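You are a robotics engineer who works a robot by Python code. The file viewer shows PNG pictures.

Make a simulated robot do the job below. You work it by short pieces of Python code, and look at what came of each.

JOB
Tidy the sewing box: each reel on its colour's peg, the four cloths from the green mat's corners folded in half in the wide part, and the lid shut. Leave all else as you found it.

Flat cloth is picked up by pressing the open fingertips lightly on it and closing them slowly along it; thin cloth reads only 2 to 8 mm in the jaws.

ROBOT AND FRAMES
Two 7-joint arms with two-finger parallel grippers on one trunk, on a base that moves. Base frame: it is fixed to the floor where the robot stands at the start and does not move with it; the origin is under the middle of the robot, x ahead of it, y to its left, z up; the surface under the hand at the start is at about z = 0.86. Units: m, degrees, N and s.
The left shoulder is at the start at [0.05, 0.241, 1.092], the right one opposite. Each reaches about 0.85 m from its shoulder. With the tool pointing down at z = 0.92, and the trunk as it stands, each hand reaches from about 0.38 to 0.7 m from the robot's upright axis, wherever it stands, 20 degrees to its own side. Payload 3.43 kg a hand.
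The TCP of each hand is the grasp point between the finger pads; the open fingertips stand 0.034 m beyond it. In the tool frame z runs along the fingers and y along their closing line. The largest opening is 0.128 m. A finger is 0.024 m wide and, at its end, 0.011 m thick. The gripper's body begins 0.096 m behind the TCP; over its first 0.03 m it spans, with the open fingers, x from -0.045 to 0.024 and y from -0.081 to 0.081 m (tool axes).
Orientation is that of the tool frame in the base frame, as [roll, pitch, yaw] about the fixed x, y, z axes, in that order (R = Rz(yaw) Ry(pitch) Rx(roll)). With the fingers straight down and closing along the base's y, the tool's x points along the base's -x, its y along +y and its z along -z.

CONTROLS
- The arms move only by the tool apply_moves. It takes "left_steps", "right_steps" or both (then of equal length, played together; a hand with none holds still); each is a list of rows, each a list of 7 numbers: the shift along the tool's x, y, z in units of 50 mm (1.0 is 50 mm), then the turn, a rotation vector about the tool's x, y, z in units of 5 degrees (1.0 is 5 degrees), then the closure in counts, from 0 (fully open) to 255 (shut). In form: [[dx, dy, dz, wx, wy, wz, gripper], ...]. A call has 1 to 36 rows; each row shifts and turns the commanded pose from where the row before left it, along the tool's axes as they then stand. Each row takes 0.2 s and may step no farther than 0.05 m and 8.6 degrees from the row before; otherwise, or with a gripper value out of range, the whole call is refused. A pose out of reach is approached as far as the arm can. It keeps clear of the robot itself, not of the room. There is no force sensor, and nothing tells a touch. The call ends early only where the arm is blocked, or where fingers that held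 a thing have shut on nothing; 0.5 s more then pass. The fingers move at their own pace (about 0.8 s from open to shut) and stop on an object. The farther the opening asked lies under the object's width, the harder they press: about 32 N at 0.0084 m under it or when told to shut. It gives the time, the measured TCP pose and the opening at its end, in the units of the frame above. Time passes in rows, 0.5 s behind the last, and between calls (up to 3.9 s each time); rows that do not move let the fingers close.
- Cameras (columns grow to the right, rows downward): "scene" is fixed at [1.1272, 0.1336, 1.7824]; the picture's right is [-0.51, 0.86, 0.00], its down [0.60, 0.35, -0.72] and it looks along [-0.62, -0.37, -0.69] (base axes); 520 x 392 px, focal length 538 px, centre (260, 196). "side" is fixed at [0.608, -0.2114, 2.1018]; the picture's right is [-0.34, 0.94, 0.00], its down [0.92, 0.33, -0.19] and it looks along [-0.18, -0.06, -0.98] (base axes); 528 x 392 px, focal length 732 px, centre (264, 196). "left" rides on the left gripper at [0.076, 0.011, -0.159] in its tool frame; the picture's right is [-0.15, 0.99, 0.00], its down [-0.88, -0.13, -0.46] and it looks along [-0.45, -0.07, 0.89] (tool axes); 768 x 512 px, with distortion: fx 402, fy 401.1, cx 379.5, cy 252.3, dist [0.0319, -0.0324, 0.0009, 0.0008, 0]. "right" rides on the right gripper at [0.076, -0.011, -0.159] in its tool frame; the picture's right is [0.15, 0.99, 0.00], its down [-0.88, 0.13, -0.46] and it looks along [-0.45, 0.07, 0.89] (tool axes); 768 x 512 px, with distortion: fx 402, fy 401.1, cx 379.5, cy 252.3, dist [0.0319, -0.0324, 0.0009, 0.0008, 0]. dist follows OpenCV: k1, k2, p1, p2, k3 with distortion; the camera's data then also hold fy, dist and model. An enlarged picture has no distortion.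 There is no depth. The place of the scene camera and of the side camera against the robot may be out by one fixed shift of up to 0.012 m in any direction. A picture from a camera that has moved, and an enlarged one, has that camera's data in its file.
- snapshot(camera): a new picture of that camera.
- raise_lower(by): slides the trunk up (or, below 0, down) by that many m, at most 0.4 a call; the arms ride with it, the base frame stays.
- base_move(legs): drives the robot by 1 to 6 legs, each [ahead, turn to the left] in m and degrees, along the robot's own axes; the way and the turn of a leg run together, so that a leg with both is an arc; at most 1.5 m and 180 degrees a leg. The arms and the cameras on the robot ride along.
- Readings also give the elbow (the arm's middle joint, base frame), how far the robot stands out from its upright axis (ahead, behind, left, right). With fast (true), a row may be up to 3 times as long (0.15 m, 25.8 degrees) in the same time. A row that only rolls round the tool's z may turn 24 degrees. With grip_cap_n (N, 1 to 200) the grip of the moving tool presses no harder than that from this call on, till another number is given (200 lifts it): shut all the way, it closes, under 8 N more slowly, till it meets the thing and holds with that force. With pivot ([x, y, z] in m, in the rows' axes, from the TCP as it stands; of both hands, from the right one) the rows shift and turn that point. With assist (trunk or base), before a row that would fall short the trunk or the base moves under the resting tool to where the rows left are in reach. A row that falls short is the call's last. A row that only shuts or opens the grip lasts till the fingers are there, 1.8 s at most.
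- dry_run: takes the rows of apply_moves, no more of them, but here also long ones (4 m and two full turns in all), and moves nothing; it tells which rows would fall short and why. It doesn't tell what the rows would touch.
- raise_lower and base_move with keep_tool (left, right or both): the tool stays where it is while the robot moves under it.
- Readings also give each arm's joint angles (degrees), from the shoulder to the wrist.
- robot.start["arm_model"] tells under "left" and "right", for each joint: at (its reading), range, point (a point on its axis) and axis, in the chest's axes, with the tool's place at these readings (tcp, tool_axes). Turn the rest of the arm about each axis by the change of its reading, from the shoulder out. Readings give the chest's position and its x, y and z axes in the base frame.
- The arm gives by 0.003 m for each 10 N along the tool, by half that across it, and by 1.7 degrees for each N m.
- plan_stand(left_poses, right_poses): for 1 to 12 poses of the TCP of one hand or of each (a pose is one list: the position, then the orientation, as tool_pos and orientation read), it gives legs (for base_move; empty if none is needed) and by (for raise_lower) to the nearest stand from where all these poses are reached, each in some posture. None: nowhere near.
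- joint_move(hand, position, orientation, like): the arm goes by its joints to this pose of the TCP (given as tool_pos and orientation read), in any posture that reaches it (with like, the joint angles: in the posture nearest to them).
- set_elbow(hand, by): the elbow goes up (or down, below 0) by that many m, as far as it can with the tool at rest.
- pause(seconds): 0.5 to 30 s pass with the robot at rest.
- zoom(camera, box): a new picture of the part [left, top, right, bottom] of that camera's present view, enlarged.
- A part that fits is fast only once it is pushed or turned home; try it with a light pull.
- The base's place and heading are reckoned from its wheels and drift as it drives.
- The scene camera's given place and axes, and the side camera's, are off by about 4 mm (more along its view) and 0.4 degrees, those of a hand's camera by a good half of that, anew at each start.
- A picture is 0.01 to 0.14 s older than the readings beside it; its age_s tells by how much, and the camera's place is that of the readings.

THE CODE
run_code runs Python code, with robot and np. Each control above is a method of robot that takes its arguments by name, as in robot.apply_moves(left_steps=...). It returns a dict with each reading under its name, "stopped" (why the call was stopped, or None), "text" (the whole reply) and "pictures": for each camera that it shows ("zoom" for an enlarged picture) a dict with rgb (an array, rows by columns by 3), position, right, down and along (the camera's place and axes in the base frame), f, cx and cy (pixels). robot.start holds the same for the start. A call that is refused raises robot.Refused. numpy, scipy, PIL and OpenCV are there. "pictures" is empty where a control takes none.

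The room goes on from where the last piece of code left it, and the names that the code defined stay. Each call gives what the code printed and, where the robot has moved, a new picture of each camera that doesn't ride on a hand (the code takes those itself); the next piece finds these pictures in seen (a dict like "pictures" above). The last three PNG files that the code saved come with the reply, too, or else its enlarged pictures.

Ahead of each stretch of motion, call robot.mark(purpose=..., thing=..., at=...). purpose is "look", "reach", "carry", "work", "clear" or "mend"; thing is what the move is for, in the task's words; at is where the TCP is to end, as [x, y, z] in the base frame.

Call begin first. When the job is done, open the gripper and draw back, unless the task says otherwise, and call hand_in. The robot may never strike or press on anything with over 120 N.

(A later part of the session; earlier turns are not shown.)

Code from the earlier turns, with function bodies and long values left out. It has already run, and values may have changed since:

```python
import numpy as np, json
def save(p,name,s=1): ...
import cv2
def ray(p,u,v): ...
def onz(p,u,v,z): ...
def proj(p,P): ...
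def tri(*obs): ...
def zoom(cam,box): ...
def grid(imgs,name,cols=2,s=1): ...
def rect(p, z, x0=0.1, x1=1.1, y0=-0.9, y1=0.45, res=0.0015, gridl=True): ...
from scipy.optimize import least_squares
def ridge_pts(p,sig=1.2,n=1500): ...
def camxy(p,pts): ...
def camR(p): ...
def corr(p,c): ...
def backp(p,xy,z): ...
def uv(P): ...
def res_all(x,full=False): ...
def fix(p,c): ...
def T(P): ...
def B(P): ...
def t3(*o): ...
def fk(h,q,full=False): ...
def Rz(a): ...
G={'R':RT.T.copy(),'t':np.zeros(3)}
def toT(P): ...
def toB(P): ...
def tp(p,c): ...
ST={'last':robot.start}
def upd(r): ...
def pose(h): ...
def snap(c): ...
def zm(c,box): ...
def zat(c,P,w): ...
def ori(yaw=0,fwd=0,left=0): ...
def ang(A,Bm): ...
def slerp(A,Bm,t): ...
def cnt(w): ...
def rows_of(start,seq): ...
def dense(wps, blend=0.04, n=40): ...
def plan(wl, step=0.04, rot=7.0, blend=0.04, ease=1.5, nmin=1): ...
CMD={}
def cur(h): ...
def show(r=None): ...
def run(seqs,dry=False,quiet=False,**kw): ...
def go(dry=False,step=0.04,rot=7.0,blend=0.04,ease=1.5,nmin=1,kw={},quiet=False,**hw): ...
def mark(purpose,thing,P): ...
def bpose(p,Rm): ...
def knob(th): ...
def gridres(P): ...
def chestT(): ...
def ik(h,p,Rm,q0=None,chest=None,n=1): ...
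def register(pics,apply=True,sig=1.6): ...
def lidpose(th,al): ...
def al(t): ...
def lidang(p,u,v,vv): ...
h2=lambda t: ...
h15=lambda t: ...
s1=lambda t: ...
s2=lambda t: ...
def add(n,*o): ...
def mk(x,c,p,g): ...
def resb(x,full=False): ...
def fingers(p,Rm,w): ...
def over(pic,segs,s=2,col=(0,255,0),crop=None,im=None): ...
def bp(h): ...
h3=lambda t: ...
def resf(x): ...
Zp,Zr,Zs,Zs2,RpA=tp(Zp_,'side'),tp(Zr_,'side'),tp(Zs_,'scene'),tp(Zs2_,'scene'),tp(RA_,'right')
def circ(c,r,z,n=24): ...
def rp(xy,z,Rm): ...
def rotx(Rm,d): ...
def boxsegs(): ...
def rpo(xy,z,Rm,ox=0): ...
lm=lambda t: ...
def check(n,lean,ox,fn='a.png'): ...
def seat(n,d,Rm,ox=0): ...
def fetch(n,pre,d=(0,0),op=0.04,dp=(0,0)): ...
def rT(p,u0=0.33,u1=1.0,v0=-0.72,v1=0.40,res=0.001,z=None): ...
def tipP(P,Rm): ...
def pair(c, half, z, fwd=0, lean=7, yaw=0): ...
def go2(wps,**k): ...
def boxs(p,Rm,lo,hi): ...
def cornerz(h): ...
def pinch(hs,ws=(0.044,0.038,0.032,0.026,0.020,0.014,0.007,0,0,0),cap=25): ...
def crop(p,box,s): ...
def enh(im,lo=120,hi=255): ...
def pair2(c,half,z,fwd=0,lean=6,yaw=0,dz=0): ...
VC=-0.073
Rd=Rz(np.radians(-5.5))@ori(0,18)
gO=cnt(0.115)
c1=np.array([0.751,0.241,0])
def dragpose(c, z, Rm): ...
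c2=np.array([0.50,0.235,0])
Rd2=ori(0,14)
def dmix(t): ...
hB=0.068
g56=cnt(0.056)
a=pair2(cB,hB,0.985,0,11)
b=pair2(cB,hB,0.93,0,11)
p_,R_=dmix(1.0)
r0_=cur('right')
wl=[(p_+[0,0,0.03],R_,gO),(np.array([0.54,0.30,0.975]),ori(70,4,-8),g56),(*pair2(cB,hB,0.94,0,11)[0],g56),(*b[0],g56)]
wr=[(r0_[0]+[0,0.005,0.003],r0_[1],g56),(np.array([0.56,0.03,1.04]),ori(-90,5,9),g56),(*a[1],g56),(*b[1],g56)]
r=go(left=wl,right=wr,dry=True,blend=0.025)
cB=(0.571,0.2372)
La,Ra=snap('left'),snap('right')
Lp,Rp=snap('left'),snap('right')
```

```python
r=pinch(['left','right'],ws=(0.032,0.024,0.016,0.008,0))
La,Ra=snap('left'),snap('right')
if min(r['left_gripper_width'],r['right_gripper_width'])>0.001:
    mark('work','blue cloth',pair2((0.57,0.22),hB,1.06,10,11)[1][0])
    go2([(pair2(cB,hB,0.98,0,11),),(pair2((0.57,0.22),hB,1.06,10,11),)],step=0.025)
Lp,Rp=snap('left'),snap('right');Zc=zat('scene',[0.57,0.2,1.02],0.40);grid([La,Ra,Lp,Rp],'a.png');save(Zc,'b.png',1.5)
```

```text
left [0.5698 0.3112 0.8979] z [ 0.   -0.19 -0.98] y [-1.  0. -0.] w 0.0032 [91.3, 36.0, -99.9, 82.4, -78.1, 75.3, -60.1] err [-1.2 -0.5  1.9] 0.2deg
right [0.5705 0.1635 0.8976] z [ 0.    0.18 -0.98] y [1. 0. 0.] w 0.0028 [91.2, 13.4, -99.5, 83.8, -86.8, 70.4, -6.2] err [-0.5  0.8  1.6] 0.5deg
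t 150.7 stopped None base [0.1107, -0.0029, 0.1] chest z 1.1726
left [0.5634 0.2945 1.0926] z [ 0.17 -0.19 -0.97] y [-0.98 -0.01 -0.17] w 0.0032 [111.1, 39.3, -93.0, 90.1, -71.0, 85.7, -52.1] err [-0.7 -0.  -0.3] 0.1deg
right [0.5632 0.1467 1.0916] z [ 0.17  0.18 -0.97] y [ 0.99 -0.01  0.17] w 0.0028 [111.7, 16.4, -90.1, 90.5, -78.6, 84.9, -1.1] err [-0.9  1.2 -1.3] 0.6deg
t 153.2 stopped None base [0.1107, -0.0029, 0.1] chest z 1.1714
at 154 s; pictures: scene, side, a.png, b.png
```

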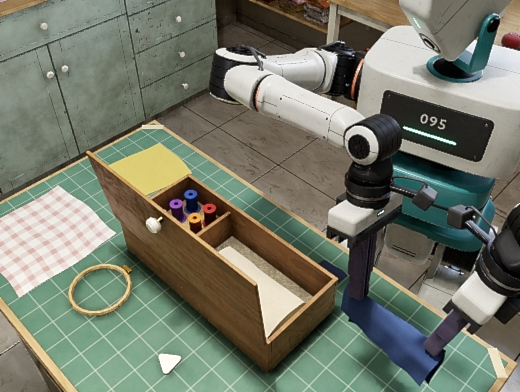

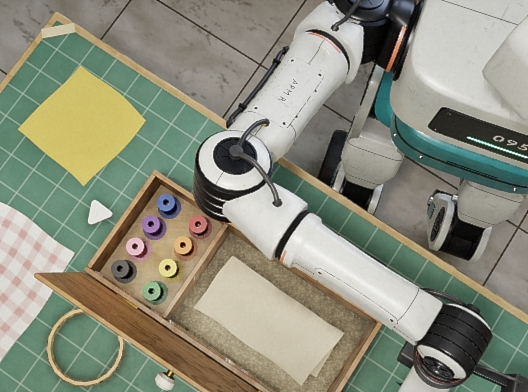

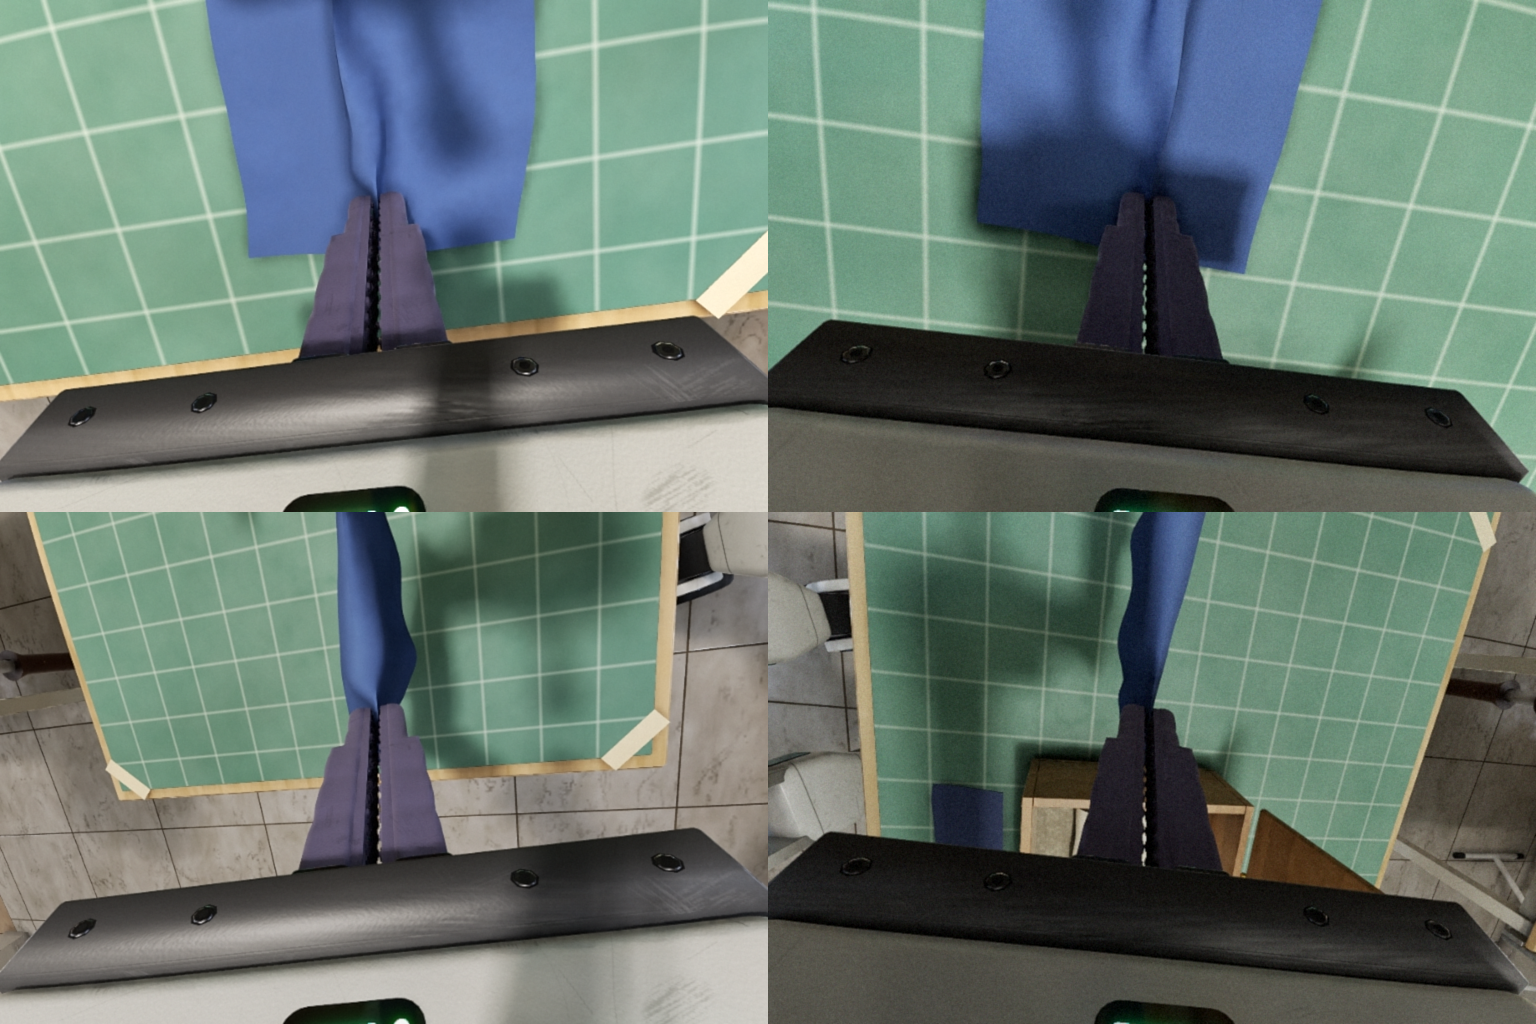

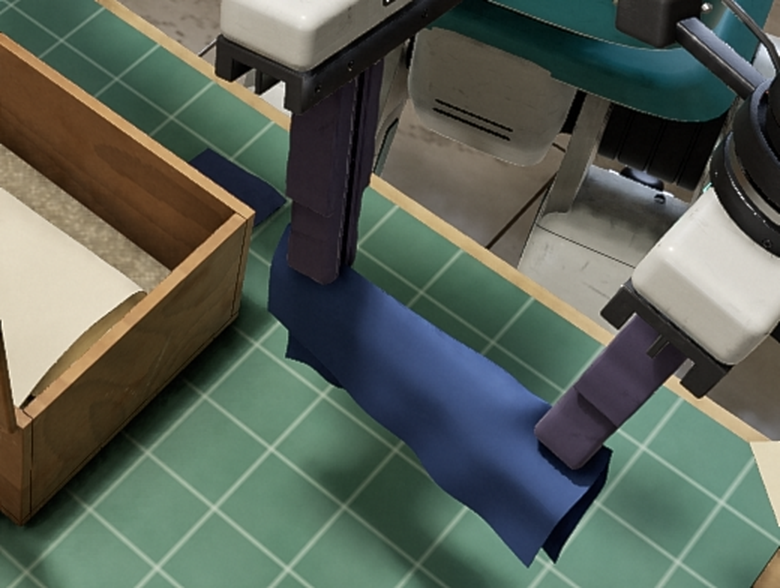

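```python
print('L far/near',onz(La,249,257,0.862).round(3),onz(La,515,238,0.862).round(3))
print('R near/far',onz(Ra,210,224,0.862).round(3),onz(Ra,478,272,0.862).round(3))
Z1_=zat('scene',[0.57,0.16,1.02],0.17);Z2_=zat('scene',[0.57,0.28,1.02],0.17)
f=lambda p:(255*(p['rgb']/255.)**0.6).astype(np.uint8)
grid([f(Z1_),f(Z2_)],'a.png',s=1.5)
```

```text
L far/near [0.643 0.318 0.862] [0.502 0.328 0.862]
R near/far [0.485 0.155 0.862] [0.629 0.148 0.862]
at 155 s; pictures: a.png
```

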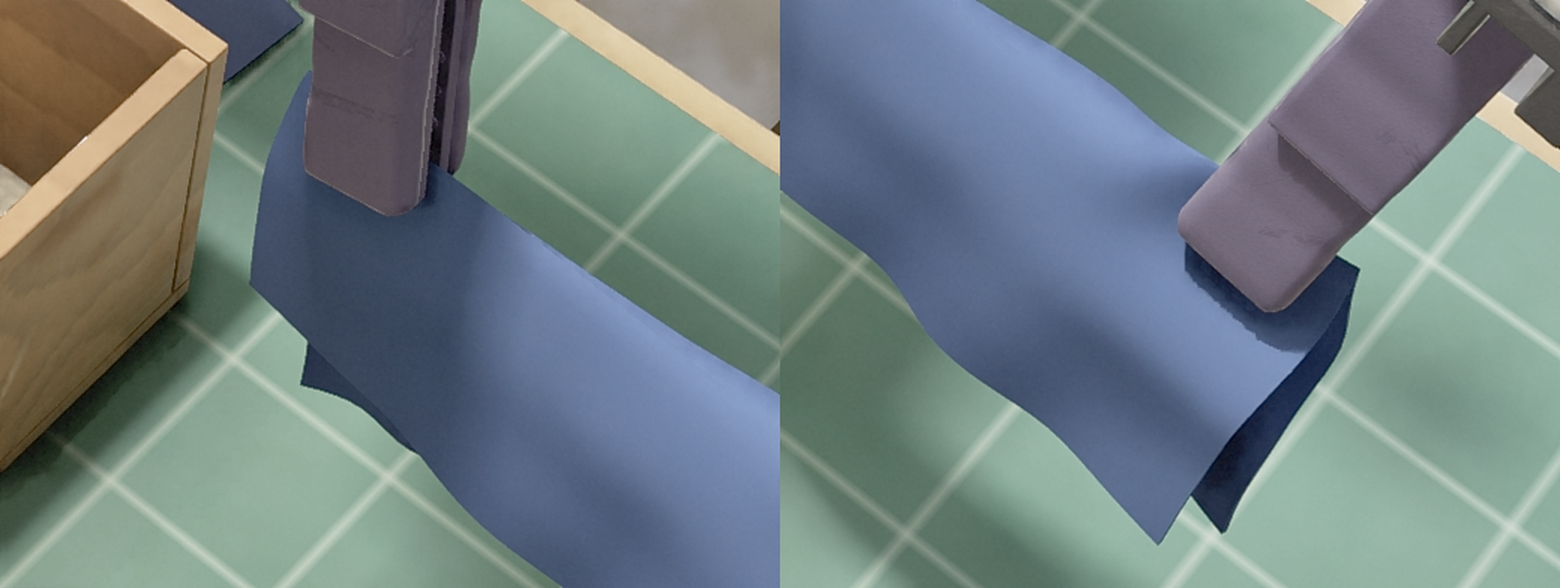

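```python
mark('carry','blue cloth',pair2((0.567,VC),hB,0.897,12,11)[1][0])
w=[(pair2((0.60,VC+0.01),hB,1.07,18,11),),(pair2((0.635,VC),hB,1.025,20,11),),(pair2((0.642,VC),hB,0.975,20,11),)]
r=go2(w,dry=True,blend=0.02)
if 'short' not in r['text']:
    go2(w,blend=0.02,step=0.03,ease=2.5,quiet=True)
    w=[(pair2((0.630,VC),hB,0.952,20,11),),(pair2((0.598,VC),hB,0.922,17,11),),(pair2((0.566,VC),hB,0.897,12,11),)]
    go2(w,blend=0.015,step=0.014,ease=1.5)
    Lp,Rp=snap('left'),snap('right');Zc=zat('side',[0.6,-0.07,0.92],0.40);grid([Lp,Rp],'a.png');save(Zc,'b.png',1.5)
```

```text
12 rows; every row is in reach
left [0.5575 0.0018 0.9288] z [ 0.21 -0.19 -0.96] y [-0.98 -0.02 -0.21] w 0.0032 [100.2, -1.8, -104.1, 86.4, -87.6, 62.5, -15.1] err [-1.5  0.4 -0.8] 0.2deg
right [ 0.5577 -0.1469  0.9297] z [ 0.21  0.19 -0.96] y [ 0.98 -0.02  0.21] w 0.0028 [97.4, 75.6, -101.5, 129.3, -98.9, 71.0, -20.8] err [-1.3  0.5  0.1] 0.3deg
t 160.6 stopped None base [0.1106, -0.0029, 0.1] chest z 1.1719
at 161 s; pictures: scene, side, a.png, b.png
```

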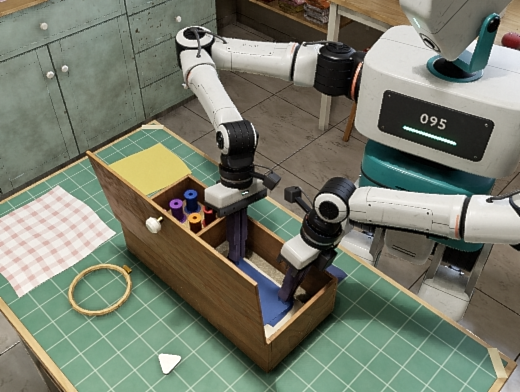

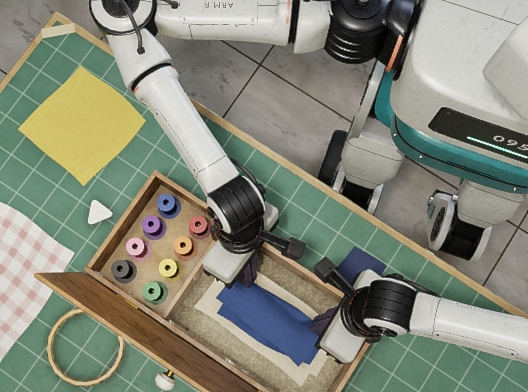

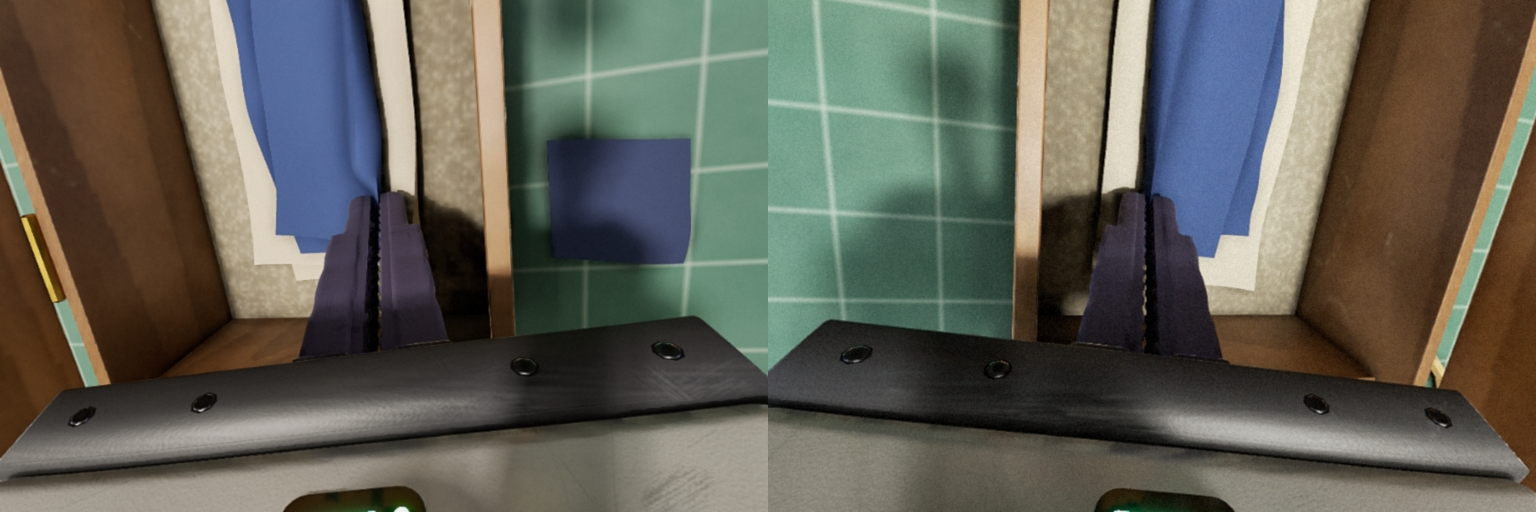

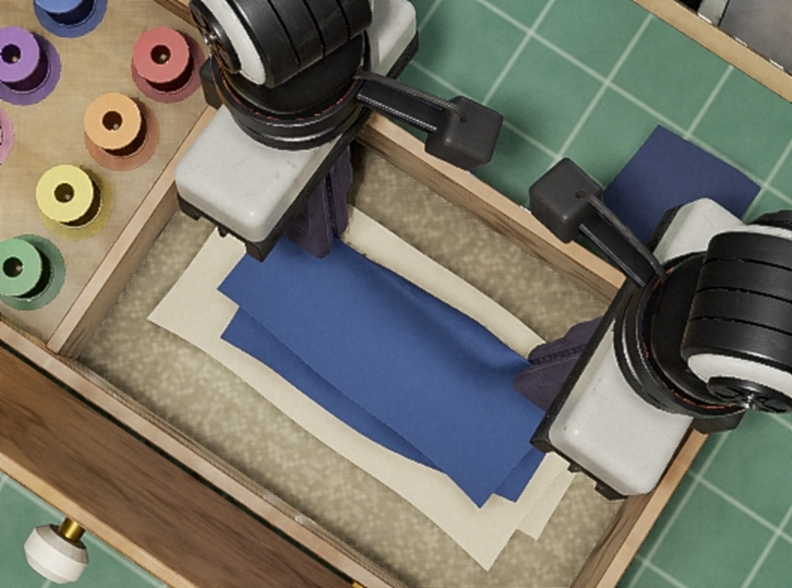

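```python
def release(n,c,h,z,lean,up=(-0.012,0,0.12),w=0.026,fwd=12):
    (pl,Rl),(pr,Rr)=pair2(c,h,z,fwd,lean);up=np.array(up)
    mark('clear',n,pr+up);g=cnt(w)
    run({'left':[(pl,Rl,g)]*3,'right':[(pr,Rr,g)]*3},quiet=True)
    go(left=[(pl+up*0.4,Rl),(pl+up,Rl)],right=[(pr+up*0.4,Rr),(pr+up,Rr)],step=0.03)
release('blue cloth',(0.5665,VC),hB,0.897,11,up=(-0.014,0,0.125))
Lp,Rp=snap('left'),snap('right');Zc=zat('side',[0.6,-0.07,0.92],0.40);grid([Lp,Rp],'a.png')
Zs=zat('scene',[0.58,-0.03,0.88],0.25)
grid([rT(Zc,0.49,0.71,-0.24,0.09,0.0004,0.878),cv2.resize(Zs['rgb'],None,fx=1.4,fy=1.4)],'b.png')
```

```text
left [0.5444 0.0024 1.0539] z [ 0.21 -0.19 -0.96] y [-0.98 -0.02 -0.21] w 0.0262 [110.9, 0.3, -93.2, 86.2, -77.1, 74.3, -17.6] err [-1.1  0.9 -0.7] 0.2deg
right [ 0.5444 -0.1462  1.055 ] z [ 0.21  0.19 -0.96] y [ 0.98 -0.02  0.21] w 0.0255 [113.5, 74.2, -92.0, 127.8, -79.7, 87.8, -21.0] err [-1.1  1.2  0.4] 0.3deg
t 163.4 stopped None base [0.1107, -0.0029, 0.1] chest z 1.1715
at 163 s; pictures: scene, side, a.png, b.png
```

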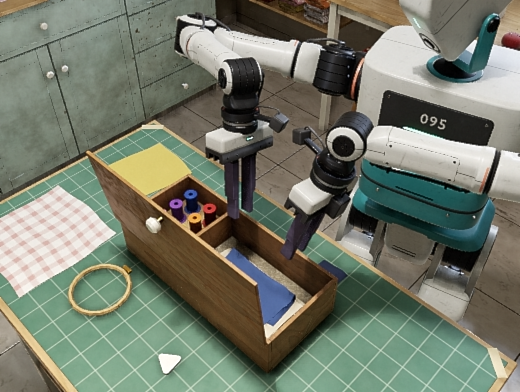

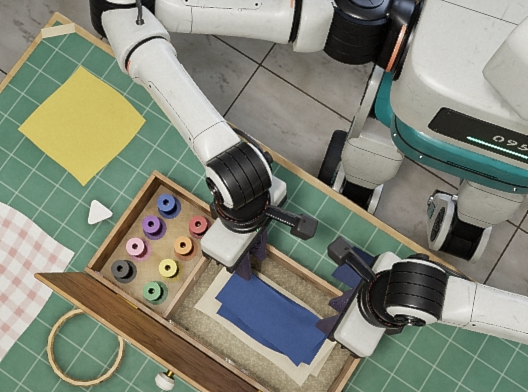

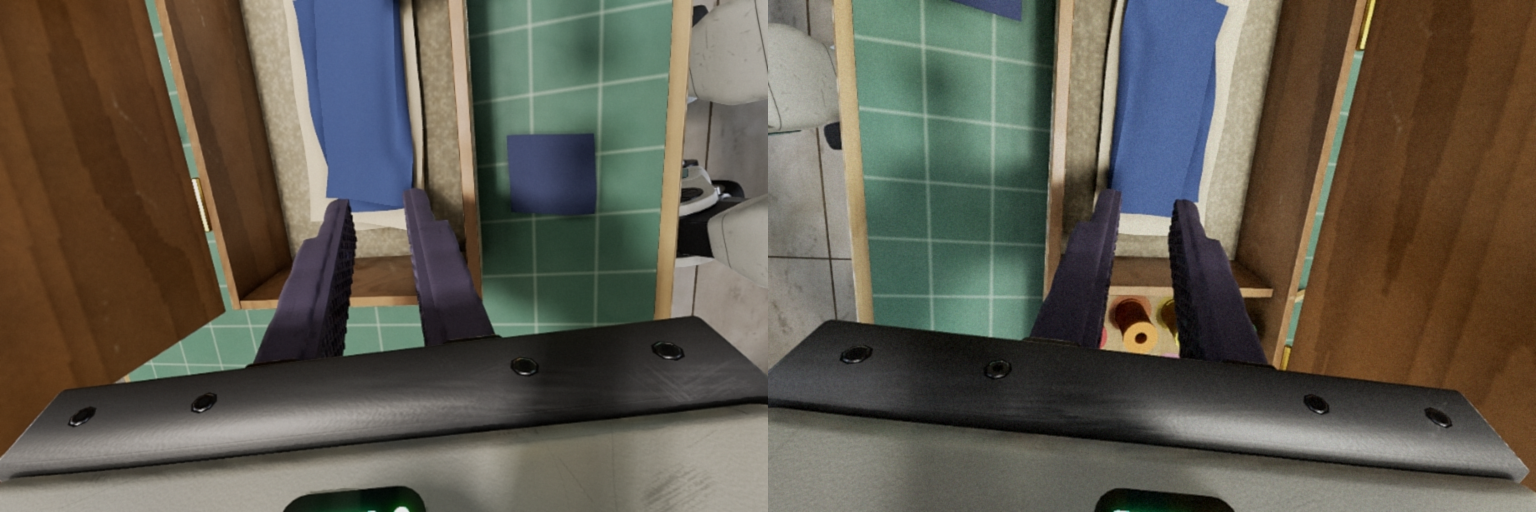

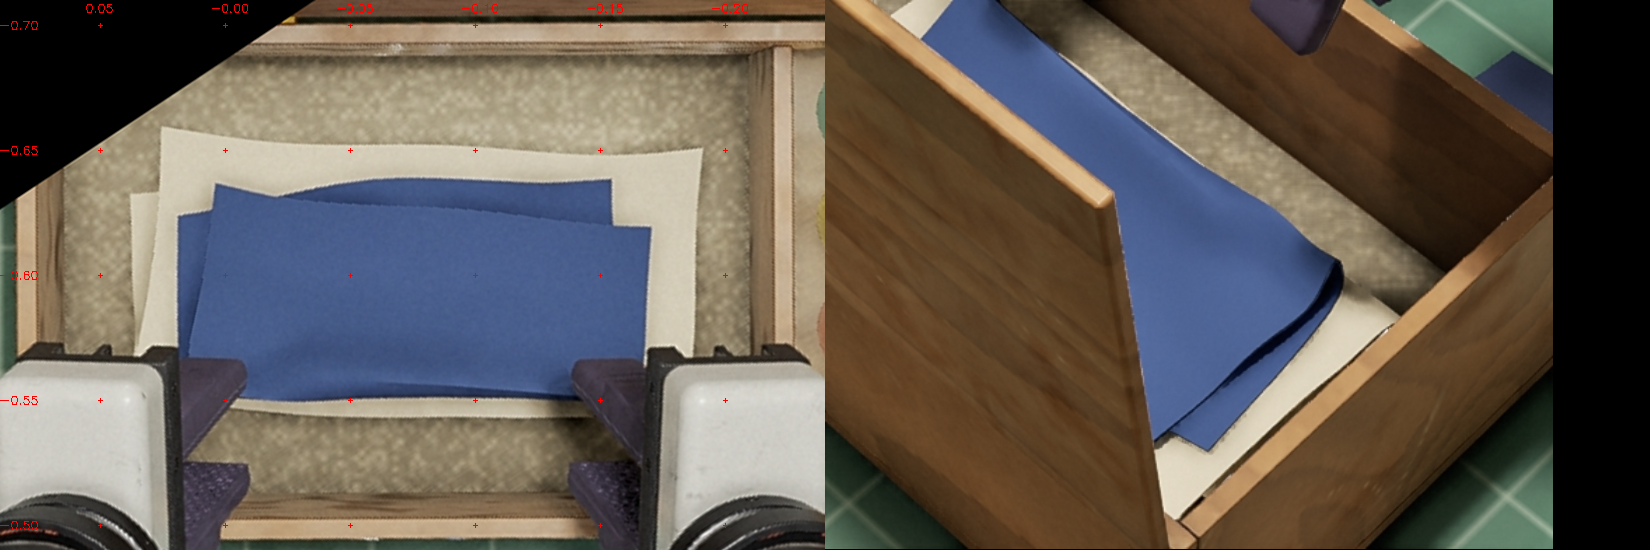

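```python
print('chalk',[onz(Zp,*h2(t),0.866).round(3) for t in((127,124),(237,212),(98,274))])
cY=(0.5015,-0.536);hY=0.060;hG=0.097
def need():
    o=[]
    for nm,pp in(('yel',pair2(cY,hY,0.863,0,13,-6.8)),('yelup',pair2(cY,hY,1.05,5,13,-6.8)),('gin',pair2((0.56,-0.572),hG,0.862,0,5)),('ginup',pair2((0.56,-0.55),hG,1.1,10,5)),('boxhi',pair2((0.62,VC),hG,1.09,20,5)),('boxfar',pair2((0.65,VC),hG,0.99,20,5)),('boxend',pair2((0.565,VC),hG,0.91,12,5))):
        o+=[(nm+'L','left',*pp[0]),(nm+'R','right',*pp[1])]
    o+=[('drag','right',*dragpose((0.715,-0.53),0.861,ori(0,14))),('drag2','right',*dragpose((0.465,-0.572),0.861,ori(0,10))),('lidL','left',*lidpose(98,12)),('lidL0','left',*lidpose(0,20))]
    return o
for (u0,v0,th) in((0.115,-0.30,0),(0.115,-0.34,0),(0.115,-0.38,0)):
    ch=(np.array([u0,v0,1.1715]),Rz(np.radians(th)));print((u0,v0,th));s=''
    for nm,h,p,Rm in need():
        seed=[100,25,-98,90,-85,78,-40 if 'lid' not in nm and 'drag' not in nm else -130]
        q,e=ik(h,p,Rm,seed,ch);s+='%s:%.0f(q2 %.0f q4 %.0f q7 %.0f) '%(nm,e,q[1],q[3],q[6])
    print(s)
```

```text
chalk [array([ 0.596, -0.436,  0.866]), array([ 0.599, -0.396,  0.866]), array([ 0.634, -0.418,  0.866])]
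(0.115, -0.3, 0)
yelL:0(q2 -8 q4 77 q7 -13) yelR:0(q2 77 q4 119 q7 -43) yelupL:0(q2 -7 q4 77 q7 -11) yelupR:0(q2 76 q4 118 q7 -38) ginL:0(q2 -18 q4 56 q7 -17) ginR:0(q2 69 q4 99 q7 -61) ginupL:0(q2 -13 q4 62 q7 -14) ginupR:0(q2 67 q4 101 q7 -53) boxhiL:0(q2 65 q4 102 q7 -52) boxhiR:0(q2 -8 q4 67 q7 -14) boxfarL:0(q2 65 q4 103 q7 -52) boxfarR:0(q2 -8 q4 67 q7 -13) boxendL:0(q2 73 q4 115 q7 -48) boxendR:0(q2 -6 q4 81 q7 -2) drag:0(q2 38 q4 82 q7 -134) drag2:0(q2 73 q4 137 q7 -113) lidL:0(q2 13 q4 44 q7 -149) lidL0:0(q2 46 q4 130 q7 -96) 
(0.115, -0.34, 0)
yelL:0(q2 -0 q4 86 q7 -12) yelR:0(q2 72 q4 121 q7 -35) yelupL:0(q2 0 q4 85 q7 -10) yelupR:0(q2 71 q4 120 q7 -30) ginL:0(q2 -9 q4 67 q7 -14) ginR:0(q2 65 q4 103 q7 -54) ginupL:0(q2 -4 q4 72 q7 -12) ginupR:0(q2 63 q4 104 q7 -47) boxhiL:0(q2 68 q4 99 q7 -58) boxhiR:0(q2 -17 q4 56 q7 -17) boxfarL:0(q2 69 q4 99 q7 -59) boxfarR:0(q2 -17 q4 56 q7 -16) boxendL:0(q2 78 q4 112 q7 -55) boxendR:0(q2 -14 q4 72 q7 -4) drag:0(q2 33 q4 81 q7 -130) drag2:0(q2 64 q4 138 q7 -104) lidL:0(q2 18 q4 46 q7 -152) lidL0:0(q2 55 q4 132 q7 -103) 
(0.115, -0.38, 0)
yelL:0(q2 7 q4 93 q7 -11) yelR:0(q2 65 q4 123 q7 -27) yelupL:0(q2 8 q4 93 q7 -11) yelupR:0(q2 65 q4 122 q7 -24) ginL:0(q2 -2 q4 76 q7 -13) ginR:0(q2 61 q4 105 q7 -47) ginupL:0(q2 3 q4 80 q7 -12) ginupR:0(q2 59 q4 105 q7 -40) boxhiL:0(q2 71 q4 95 q7 -65) boxhiR:14(q2 -20 q4 53 q7 -16) boxfarL:0(q2 72 q4 95 q7 -66) boxfarR:14(q2 -20 q4 53 q7 -16) boxendL:0(q2 81 q4 108 q7 -63) boxendR:5(q2 -20 q4 63 q7 -7) drag:0(q2 27 q4 79 q7 -126) drag2:0(q2 54 q4 137 q7 -96) lidL:0(q2 23 q4 47 q7 -156) lidL0:0(q2 63 q4 132 q7 -111)
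at 163 s; pictures: none, as the robot has not moved
```

```python
def baseT():
    x,y,h=ST['last']['robot x, y, heading'];P=toT([x,y,0]);return np.array([P[0],P[1],h+np.degrees(np.arctan2(G['R'][1,0],G['R'][0,0]))])
def sim(s,legs,n=10):
    s=np.array(s,float);o=[s.copy()]
    for d,t in legs:
        for k in range(n):
            h=np.radians(s[2]+t/n/2);s=s+[d/n*np.cos(h),d/n*np.sin(h),t/n];o.append(s.copy())
    return np.array(o)
s0_=baseT();print(s0_)
def mklegs(x): return [[-0.19,12.0],[0.0,-86.0],[x[0],0.0],[x[1],60-(s0_[2]-14)]]
x=least_squares(lambda x:sim(s0_,mklegs(x))[-1,:2]-[0.118,-0.32],[0.2,0.1]).x
legs=[[round(float(a),3),round(float(b),1)] for a,b in mklegs(x)];print(legs)
tr=sim(s0_,legs)
for nm,c in(('knee L',(0.22,0.2)),('knee R',(0.22,-0.2)),('rear L',(-0.28,0.22)),('rear R',(-0.28,-0.22))):
    print(nm,max(s[0]+c[0]*np.cos(np.radians(s[2]))-c[1]*np.sin(np.radians(s[2])) for s in tr).round(3))
print(tr[[10,20,30,40]].round(3))
```

```text
[ 0.10714539  0.02454908 14.10070927]
[[-0.19, 12.0], [0.0, -86.0], [0.296, 0.0], [0.049, 59.9]]
knee L 0.386
knee R 0.369
rear L 0.127
rear R -0.111
[[-7.1000e-02 -4.1000e-02  2.6101e+01]
 [-7.1000e-02 -4.1000e-02 -5.9899e+01]
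 [ 7.7000e-02 -2.9700e-01 -5.9899e+01]
 [ 1.1800e-01 -3.2000e-01  1.0000e-03]]
at 163 s; pictures: none, as the robot has not moved
```

```python
def mklegs(x): return [[-0.21,14.0],[0.0,-96.0],[x[0],0.0],[0.10,68-(s0_[2]-14)],[x[1],0.0]]
x=least_squares(lambda x:sim(s0_,mklegs(x))[-1,:2]-[0.118,-0.32],[0.2,0.1]).x
legs=[[round(float(a),3),round(float(b),1)] for a,b in mklegs(x)];print(legs)
tr=sim(s0_,legs)
for nm,c in(('knee L',(0.22,0.2)),('knee R',(0.22,-0.2))):
    print(nm,max(s[0]+c[0]*np.cos(np.radians(s[2]))-c[1]*np.sin(np.radians(s[2])) for s in tr[10:]).round(3))
mark('reach','yellow cloth',[0.50,-0.59,1.055])
r=upd(robot.base_move(legs=legs));CMD.clear();show();print(baseT())
Lp,Rp=snap('left'),snap('right');grid([Lp,Rp],'a.png')
grid([rT(p,0.33,0.75,-0.74,-0.30,0.0006) for p in(Lp,Rp)],'b.png')
```

```text
[[-0.21, 14.0], [0.0, -96.0], [0.234, 0.0], [0.1, 67.9], [0.04, 0.0]]
knee L 0.338
knee R 0.338
left [ 0.532  -0.397   1.0534] z [ 0.18 -0.22 -0.96] y [-0.97  0.11 -0.21] w 0.0262 [110.8, 0.1, -93.2, 86.0, -77.1, 74.3, -17.7] 
right [ 0.5112 -0.5437  1.0545] z [ 0.23  0.15 -0.96] y [ 0.97 -0.16  0.21] w 0.0255 [113.1, 74.1, -91.7, 127.7, -79.7, 87.9, -21.1] 
t 175.5 stopped stopped in leg 5: the robot was blocked (the scanner: something stands in the base's way); the commanded pose is now the measured one base [0.0206, -0.3245, -8.0] chest z 1.1715
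[ 0.09752796 -0.30929531  6.00070927]
at 176 s; pictures: scene, side, a.png, b.png
```

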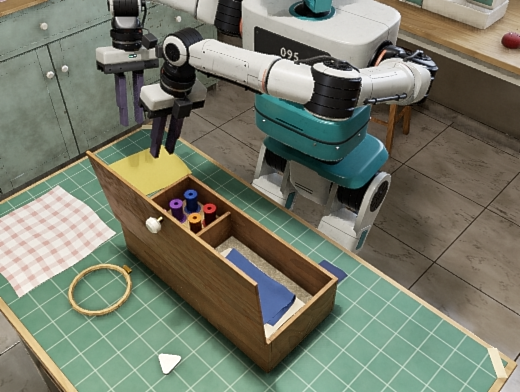

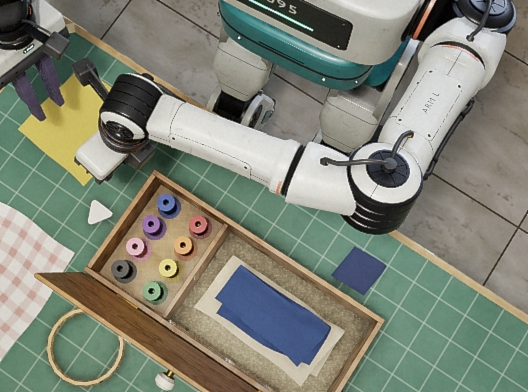

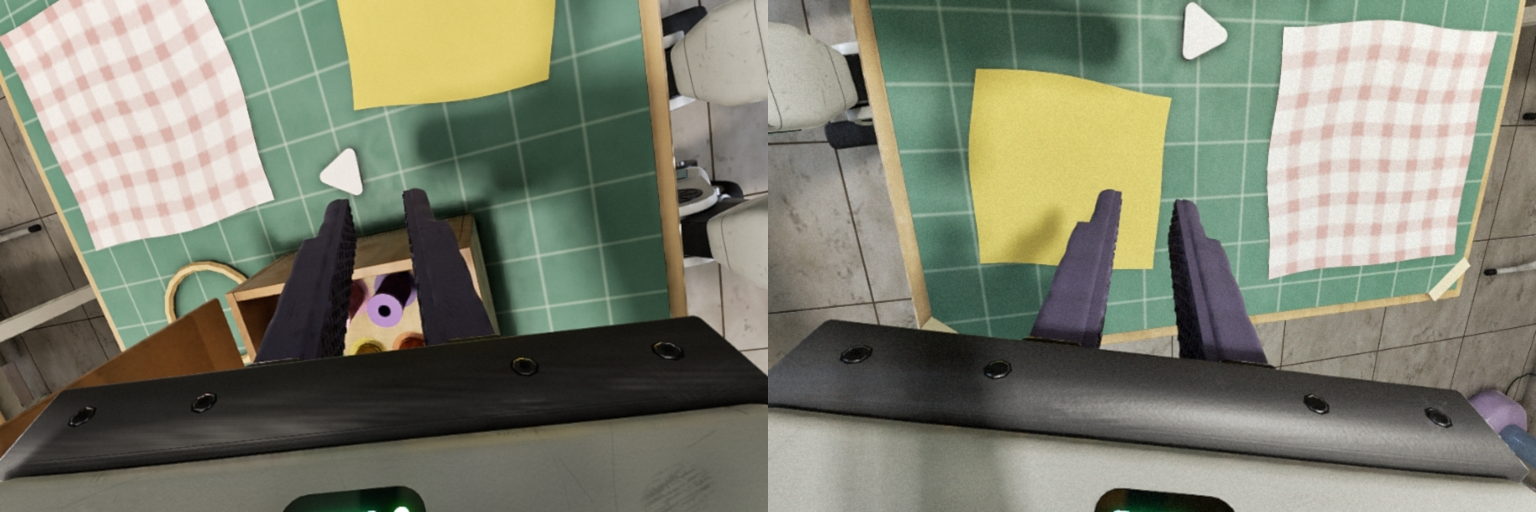

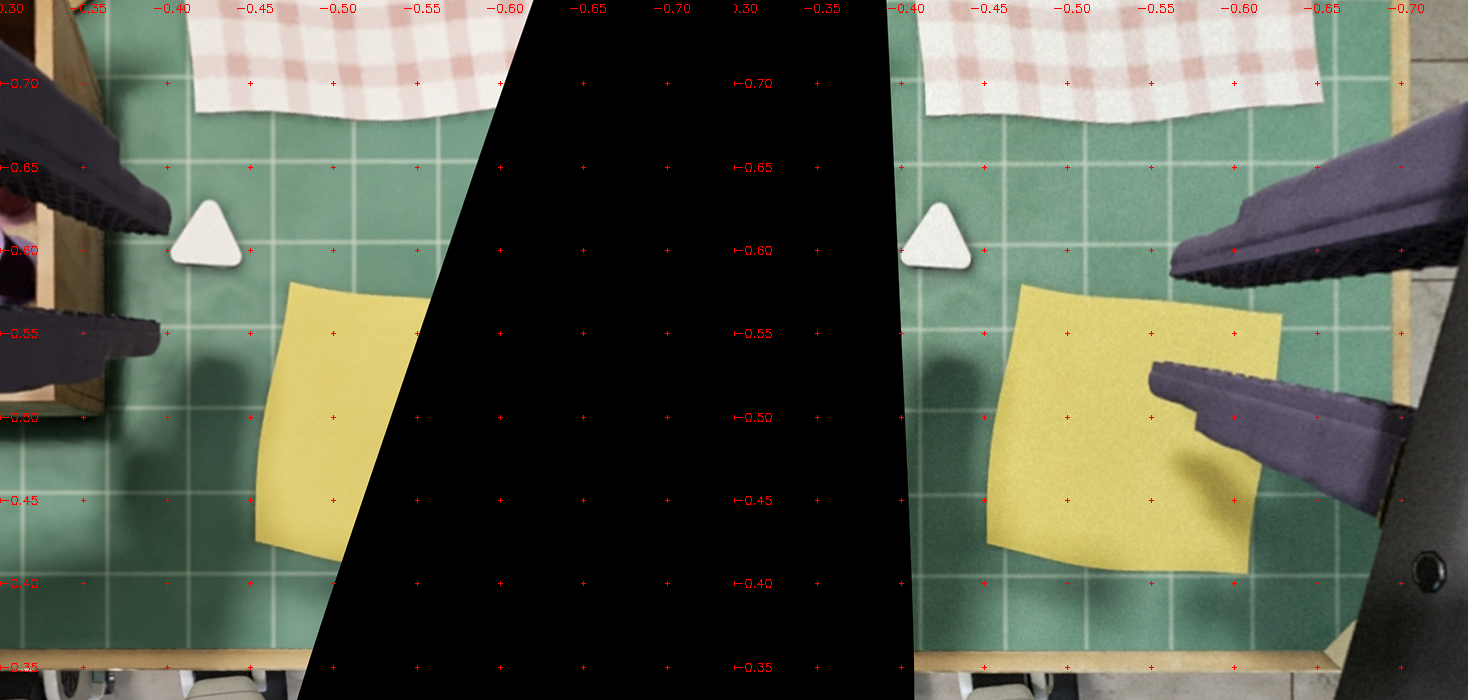

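```python
register([Lp],False);register([Rp],False);register([Lp,Rp]);print(baseT())
Lp,Rp=tp(Lp['raw'],'left'),tp(Rp['raw'],'right');RpG=Rp
print('yellow',[onz(Rp,*t,0.862).round(3) for t in((208,69),(403,98),(384,268),(212,262))])
print('gingham',[onz(Rp,*t,0.862).round(3) for t in((516,27),(729,31),(687,253),(502,278))])
c,Rc=chestT()
for dth in(0,-8):
    ch=(c,Rz(np.radians(dth))@Rc);s=''
    for nm,h,p,Rm in need():
        seed=[100,25,-98,90,-85,78,-40 if 'lid' not in nm and 'drag' not in nm else -130]
        q,e=ik(h,p,Rm,seed,ch);s+='%s:%.0f(q2 %.0f q4 %.0f) '%(nm,e,q[1],q[3])
    print(dth,s)
```

```text
reg 1500 [5.5 5.5] mm -0.02 deg, med 0.00054 [0.00054]
reg 1500 [7.  3.5] mm -0.09 deg, med 0.00052 [0.00052]
reg 3000 [6.1 4.6] mm -0.01 deg, med 0.00099 [0.00078, 0.00109]
[ 0.10363856 -0.30457634  5.98969093]
yellow [array([ 0.431, -0.447,  0.862]), array([ 0.585, -0.468,  0.862]), array([ 0.567, -0.623,  0.862]), array([ 0.412, -0.602,  0.862])]
gingham [array([ 0.687, -0.411,  0.862]), array([ 0.925, -0.405,  0.862]), array([ 0.935, -0.641,  0.862]), array([ 0.696, -0.647,  0.862])]
0 yelL:0(q2 -15 q4 69) yelR:0(q2 86 q4 122) yelupL:0(q2 -14 q4 69) yelupR:0(q2 84 q4 121) ginL:14(q2 -20 q4 55) ginR:0(q2 78 q4 103) ginupL:1(q2 -20 q4 53) ginupR:0(q2 75 q4 104) boxhiL:0(q2 54 q4 94) boxhiR:0(q2 -2 q4 71) boxfarL:0(q2 54 q4 93) boxfarR:0(q2 -2 q4 71) boxendL:0(q2 62 q4 107) boxendR:0(q2 0 q4 84) drag:0(q2 46 q4 86) drag2:0(q2 81 q4 141) lidL:1(q2 -9 q4 8) lidL0:0(q2 39 q4 123) 
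-8 yelL:0(q2 -4 q4 79) yelR:0(q2 71 q4 115) yelupL:0(q2 -4 q4 79) yelupR:0(q2 71 q4 115) ginL:0(q2 -14 q4 58) ginR:0(q2 63 q4 96) ginupL:0(q2 -9 q4 64) ginupR:0(q2 62 q4 98) boxhiL:0(q2 67 q4 101) boxhiR:0(q2 -13 q4 60) boxfarL:0(q2 68 q4 102) boxfarR:0(q2 -13 q4 60) boxendL:0(q2 76 q4 114) boxendR:0(q2 -10 q4 75) drag:0(q2 32 q4 76) drag2:0(q2 67 q4 134) lidL:0(q2 16 q4 44) lidL0:0(q2 50 q4 130)
at 176 s; pictures: none, as the robot has not moved
```

```python
mark('reach','yellow cloth',[0.48,-0.595,1.055])
r=upd(robot.base_move(legs=[[0,-8]]));CMD.clear();show()
Lp,Rp=snap('left'),snap('right');register([Lp],False);register([Rp],False);register([Lp,Rp]);print(baseT())
Lp,Rp=tp(Lp['raw'],'left'),tp(Rp['raw'],'right')
grid([rT(p,0.38,0.66,-0.68,-0.38,0.0005) for p in(Lp,Rp)],'b.png')
c,Rc=chestT();s=''
for nm,h,p,Rm in need():
    seed=[100,25,-98,90,-85,78,-40 if 'lid' not in nm and 'drag' not in nm else -130]
    q,e=ik(h,p,Rm,seed);s+='%s:%.0f(q2 %.0f q4 %.0f) '%(nm,e,q[1],q[3])
print(s)
```

```text
left [ 0.5216 -0.4527  1.0533] z [ 0.15 -0.24 -0.96] y [-0.95  0.25 -0.21] w 0.0262 [110.8, 0.1, -93.2, 86.0, -77.1, 74.3, -17.6] 
right [ 0.48   -0.5946  1.0545] z [ 0.25  0.12 -0.96] y [ 0.93 -0.29  0.21] w 0.0255 [113.1, 74.1, -91.7, 127.8, -79.7, 87.9, -21.0] 
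t 176.7 stopped None base [0.0233, -0.326, -16.4] chest z 1.1715
reg 1500 [-0.2  1. ] mm 0.12 deg, med 0.00051 [0.00051]
reg 1500 [ 0.4 -0.8] mm -0.06 deg, med 0.00038 [0.00038]
reg 3000 [0.2 0.3] mm 0.13 deg, med 0.0008 [0.00066, 0.00092]
[ 0.10626631 -0.30618332 -2.28065552]
yelL:0(q2 -4 q4 79) yelR:0(q2 71 q4 115) yelupL:0(q2 -4 q4 79) yelupR:0(q2 71 q4 115) ginL:0(q2 -14 q4 58) ginR:0(q2 63 q4 96) ginupL:0(q2 -9 q4 64) ginupR:0(q2 62 q4 98) boxhiL:0(q2 67 q4 101) boxhiR:0(q2 -13 q4 59) boxfarL:0(q2 68 q4 101) boxfarR:0(q2 -14 q4 60) boxendL:0(q2 76 q4 114) boxendR:0(q2 -10 q4 75) drag:0(q2 32 q4 76) drag2:0(q2 67 q4 134) lidL:0(q2 16 q4 44) lidL0:0(q2 50 q4 130)
at 177 s; pictures: scene, side, b.png
```

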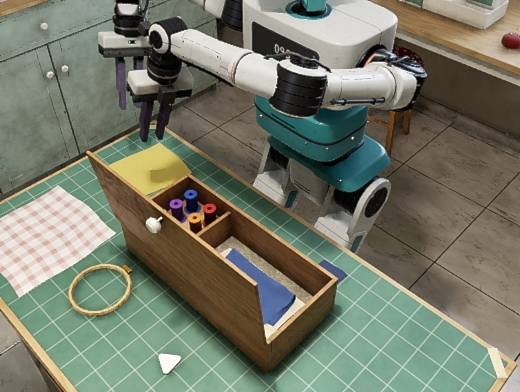

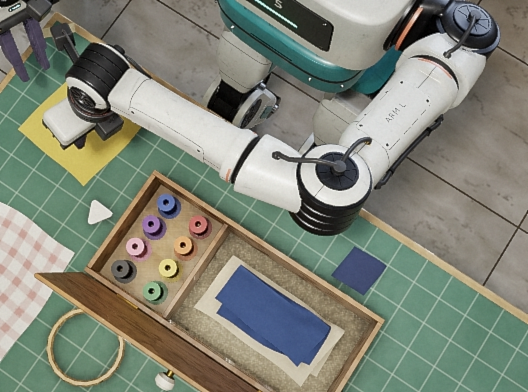

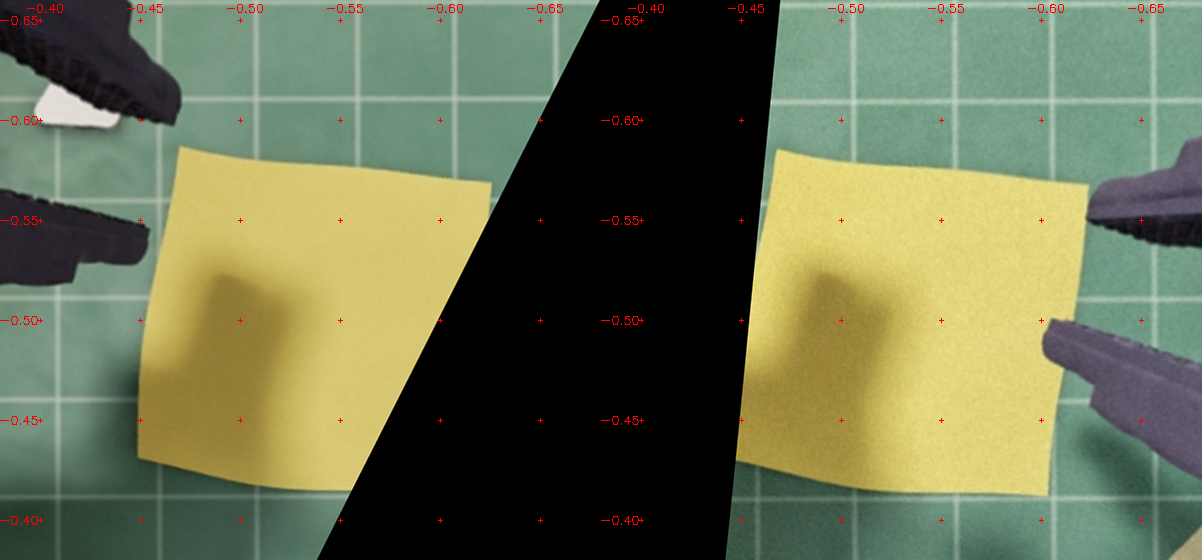

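```python
cY=(0.498,-0.535);yY=-6.3;g41=cnt(0.041)
zc=0.8603+0.0115*np.sin(np.radians(13))
mark('reach','yellow cloth',pair2(cY,hY,zc,0,13,yY)[1][0])
go2([(pair2(cY,hY,0.93,0,13,yY),g41),(pair2(cY,hY,0.870,0,13,yY),g41)],step=0.03,quiet=True)
go2([(pair2(cY,hY,zc,0,13,yY),g41)],step=0.005);print(cornerz('left'),cornerz('right'))
La,Ra=snap('left'),snap('right')
mark('work','yellow cloth',cur('right')[0])
pinch(['left','right'],ws=(0.036,0.031))
Lp,Rp=snap('left'),snap('right');grid([La,Ra,Lp,Rp],'a.png')
```

```text
left [ 0.5052 -0.4682  0.8977] z [-0.02 -0.22 -0.97] y [-0.99  0.11 -0.  ] w 0.0392 [94.1, -4.7, -103.0, 80.0, -81.1, 64.9, -11.3] err [-0.2 -0.4  1.7] 0.2deg
right [ 0.4907 -0.6025  0.8978] z [ 0.03  0.23 -0.97] y [ 0.99 -0.11  0.  ] w 0.0395 [93.3, 71.3, -102.4, 116.0, -84.2, 71.4, -43.1] err [ 0.1 -0.2  1.8] 0.1deg
t 179.1 stopped None base [0.0232, -0.3261, -16.4] chest z 1.1723
[0.862, 0.862] [0.862, 0.8621]
left [ 0.5047 -0.4682  0.8976] z [-0.02 -0.23 -0.97] y [-0.99  0.11 -0.  ] w 0.0304 [94.1, -4.7, -103.0, 80.1, -81.2, 64.7, -11.2] err [-0.7 -0.4  1.6] 0.3deg
right [ 0.4904 -0.6022  0.8977] z [ 0.03  0.22 -0.97] y [ 0.99 -0.11  0.  ] w 0.0301 [93.3, 71.3, -102.4, 116.0, -84.3, 71.4, -43.0] err [-0.2  0.   1.7] 0.1deg
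t 180.3 stopped None base [0.0232, -0.3261, -16.4] chest z 1.1722
at 180 s; pictures: scene, side, a.png
```

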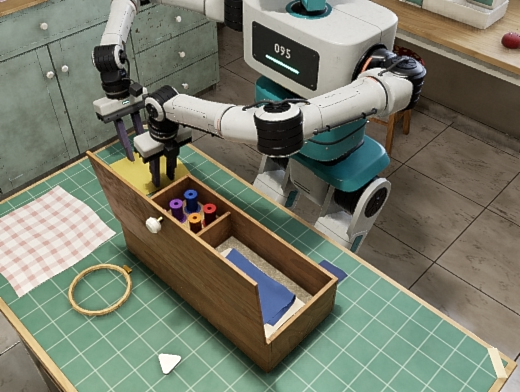

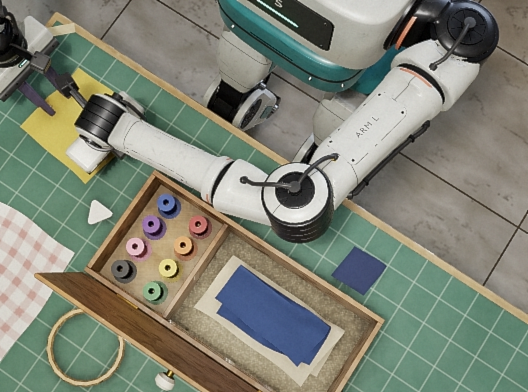

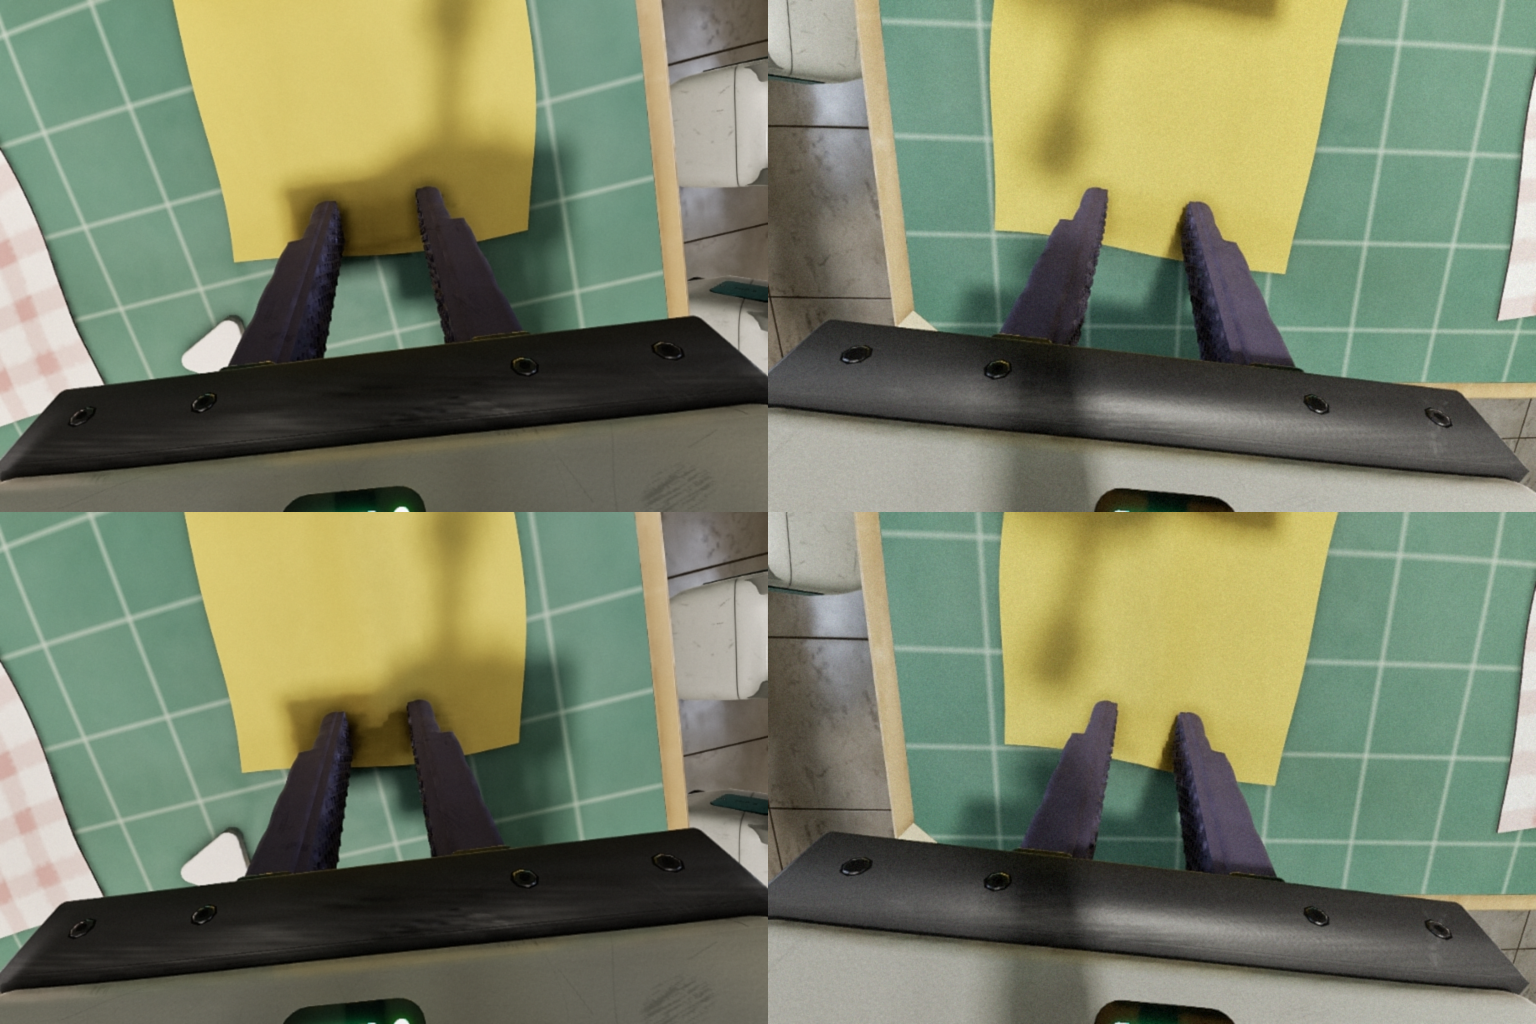

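```python
r=pinch(['left','right'],ws=(0.025,0.019,0.013,0.007,0))
La,Ra=snap('left'),snap('right')
if min(r['left_gripper_width'],r['right_gripper_width'])>0.001:
    mark('work','yellow cloth',pair2((0.51,-0.52),hY,1.055,8,13,-4)[1][0])
    go2([(pair2(cY,hY,0.97,0,13,yY),),(pair2((0.51,-0.52),hY,1.055,8,13,-4),)],step=0.025)
Lp,Rp=snap('left'),snap('right');Zc=zat('scene',[0.52,-0.52,1.02],0.30);grid([La,Ra,Lp,Rp],'a.png');save(Zc,'b.png',1.5)
```

```text
left [ 0.5045 -0.4691  0.8977] z [-0.02 -0.23 -0.97] y [-0.99  0.11 -0.  ] w 0.0024 [94.0, -4.5, -102.9, 80.2, -81.2, 64.5, -11.3] err [-0.9 -1.3  1.7] 0.4deg
right [ 0.4909 -0.6014  0.898 ] z [ 0.03  0.23 -0.97] y [ 0.99 -0.1   0.  ] w 0.0021 [93.2, 71.1, -102.3, 115.9, -84.2, 71.4, -43.3] err [0.3 0.9 2. ] 0.3deg
t 182.9 stopped None base [0.0232, -0.3261, -16.4] chest z 1.1722
left [ 0.5102 -0.4529  1.0881] z [ 0.12 -0.24 -0.96] y [-0.99  0.05 -0.14] w 0.0024 [113.9, -0.1, -90.4, 84.1, -72.4, 78.0, -6.7] err [ 0.1 -0.7  0.3] 0.2deg
right [ 0.5003 -0.5871  1.0879] z [ 0.15  0.22 -0.96] y [ 0.99 -0.08  0.14] w 0.0021 [113.1, 68.6, -88.8, 115.3, -70.1, 91.3, -38.3] err [-0.3  0.1  0.1] 0.3deg
t 185.3 stopped None base [0.0232, -0.3261, -16.4] chest z 1.1716
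at 186 s; pictures: scene, side, a.png, b.png
```

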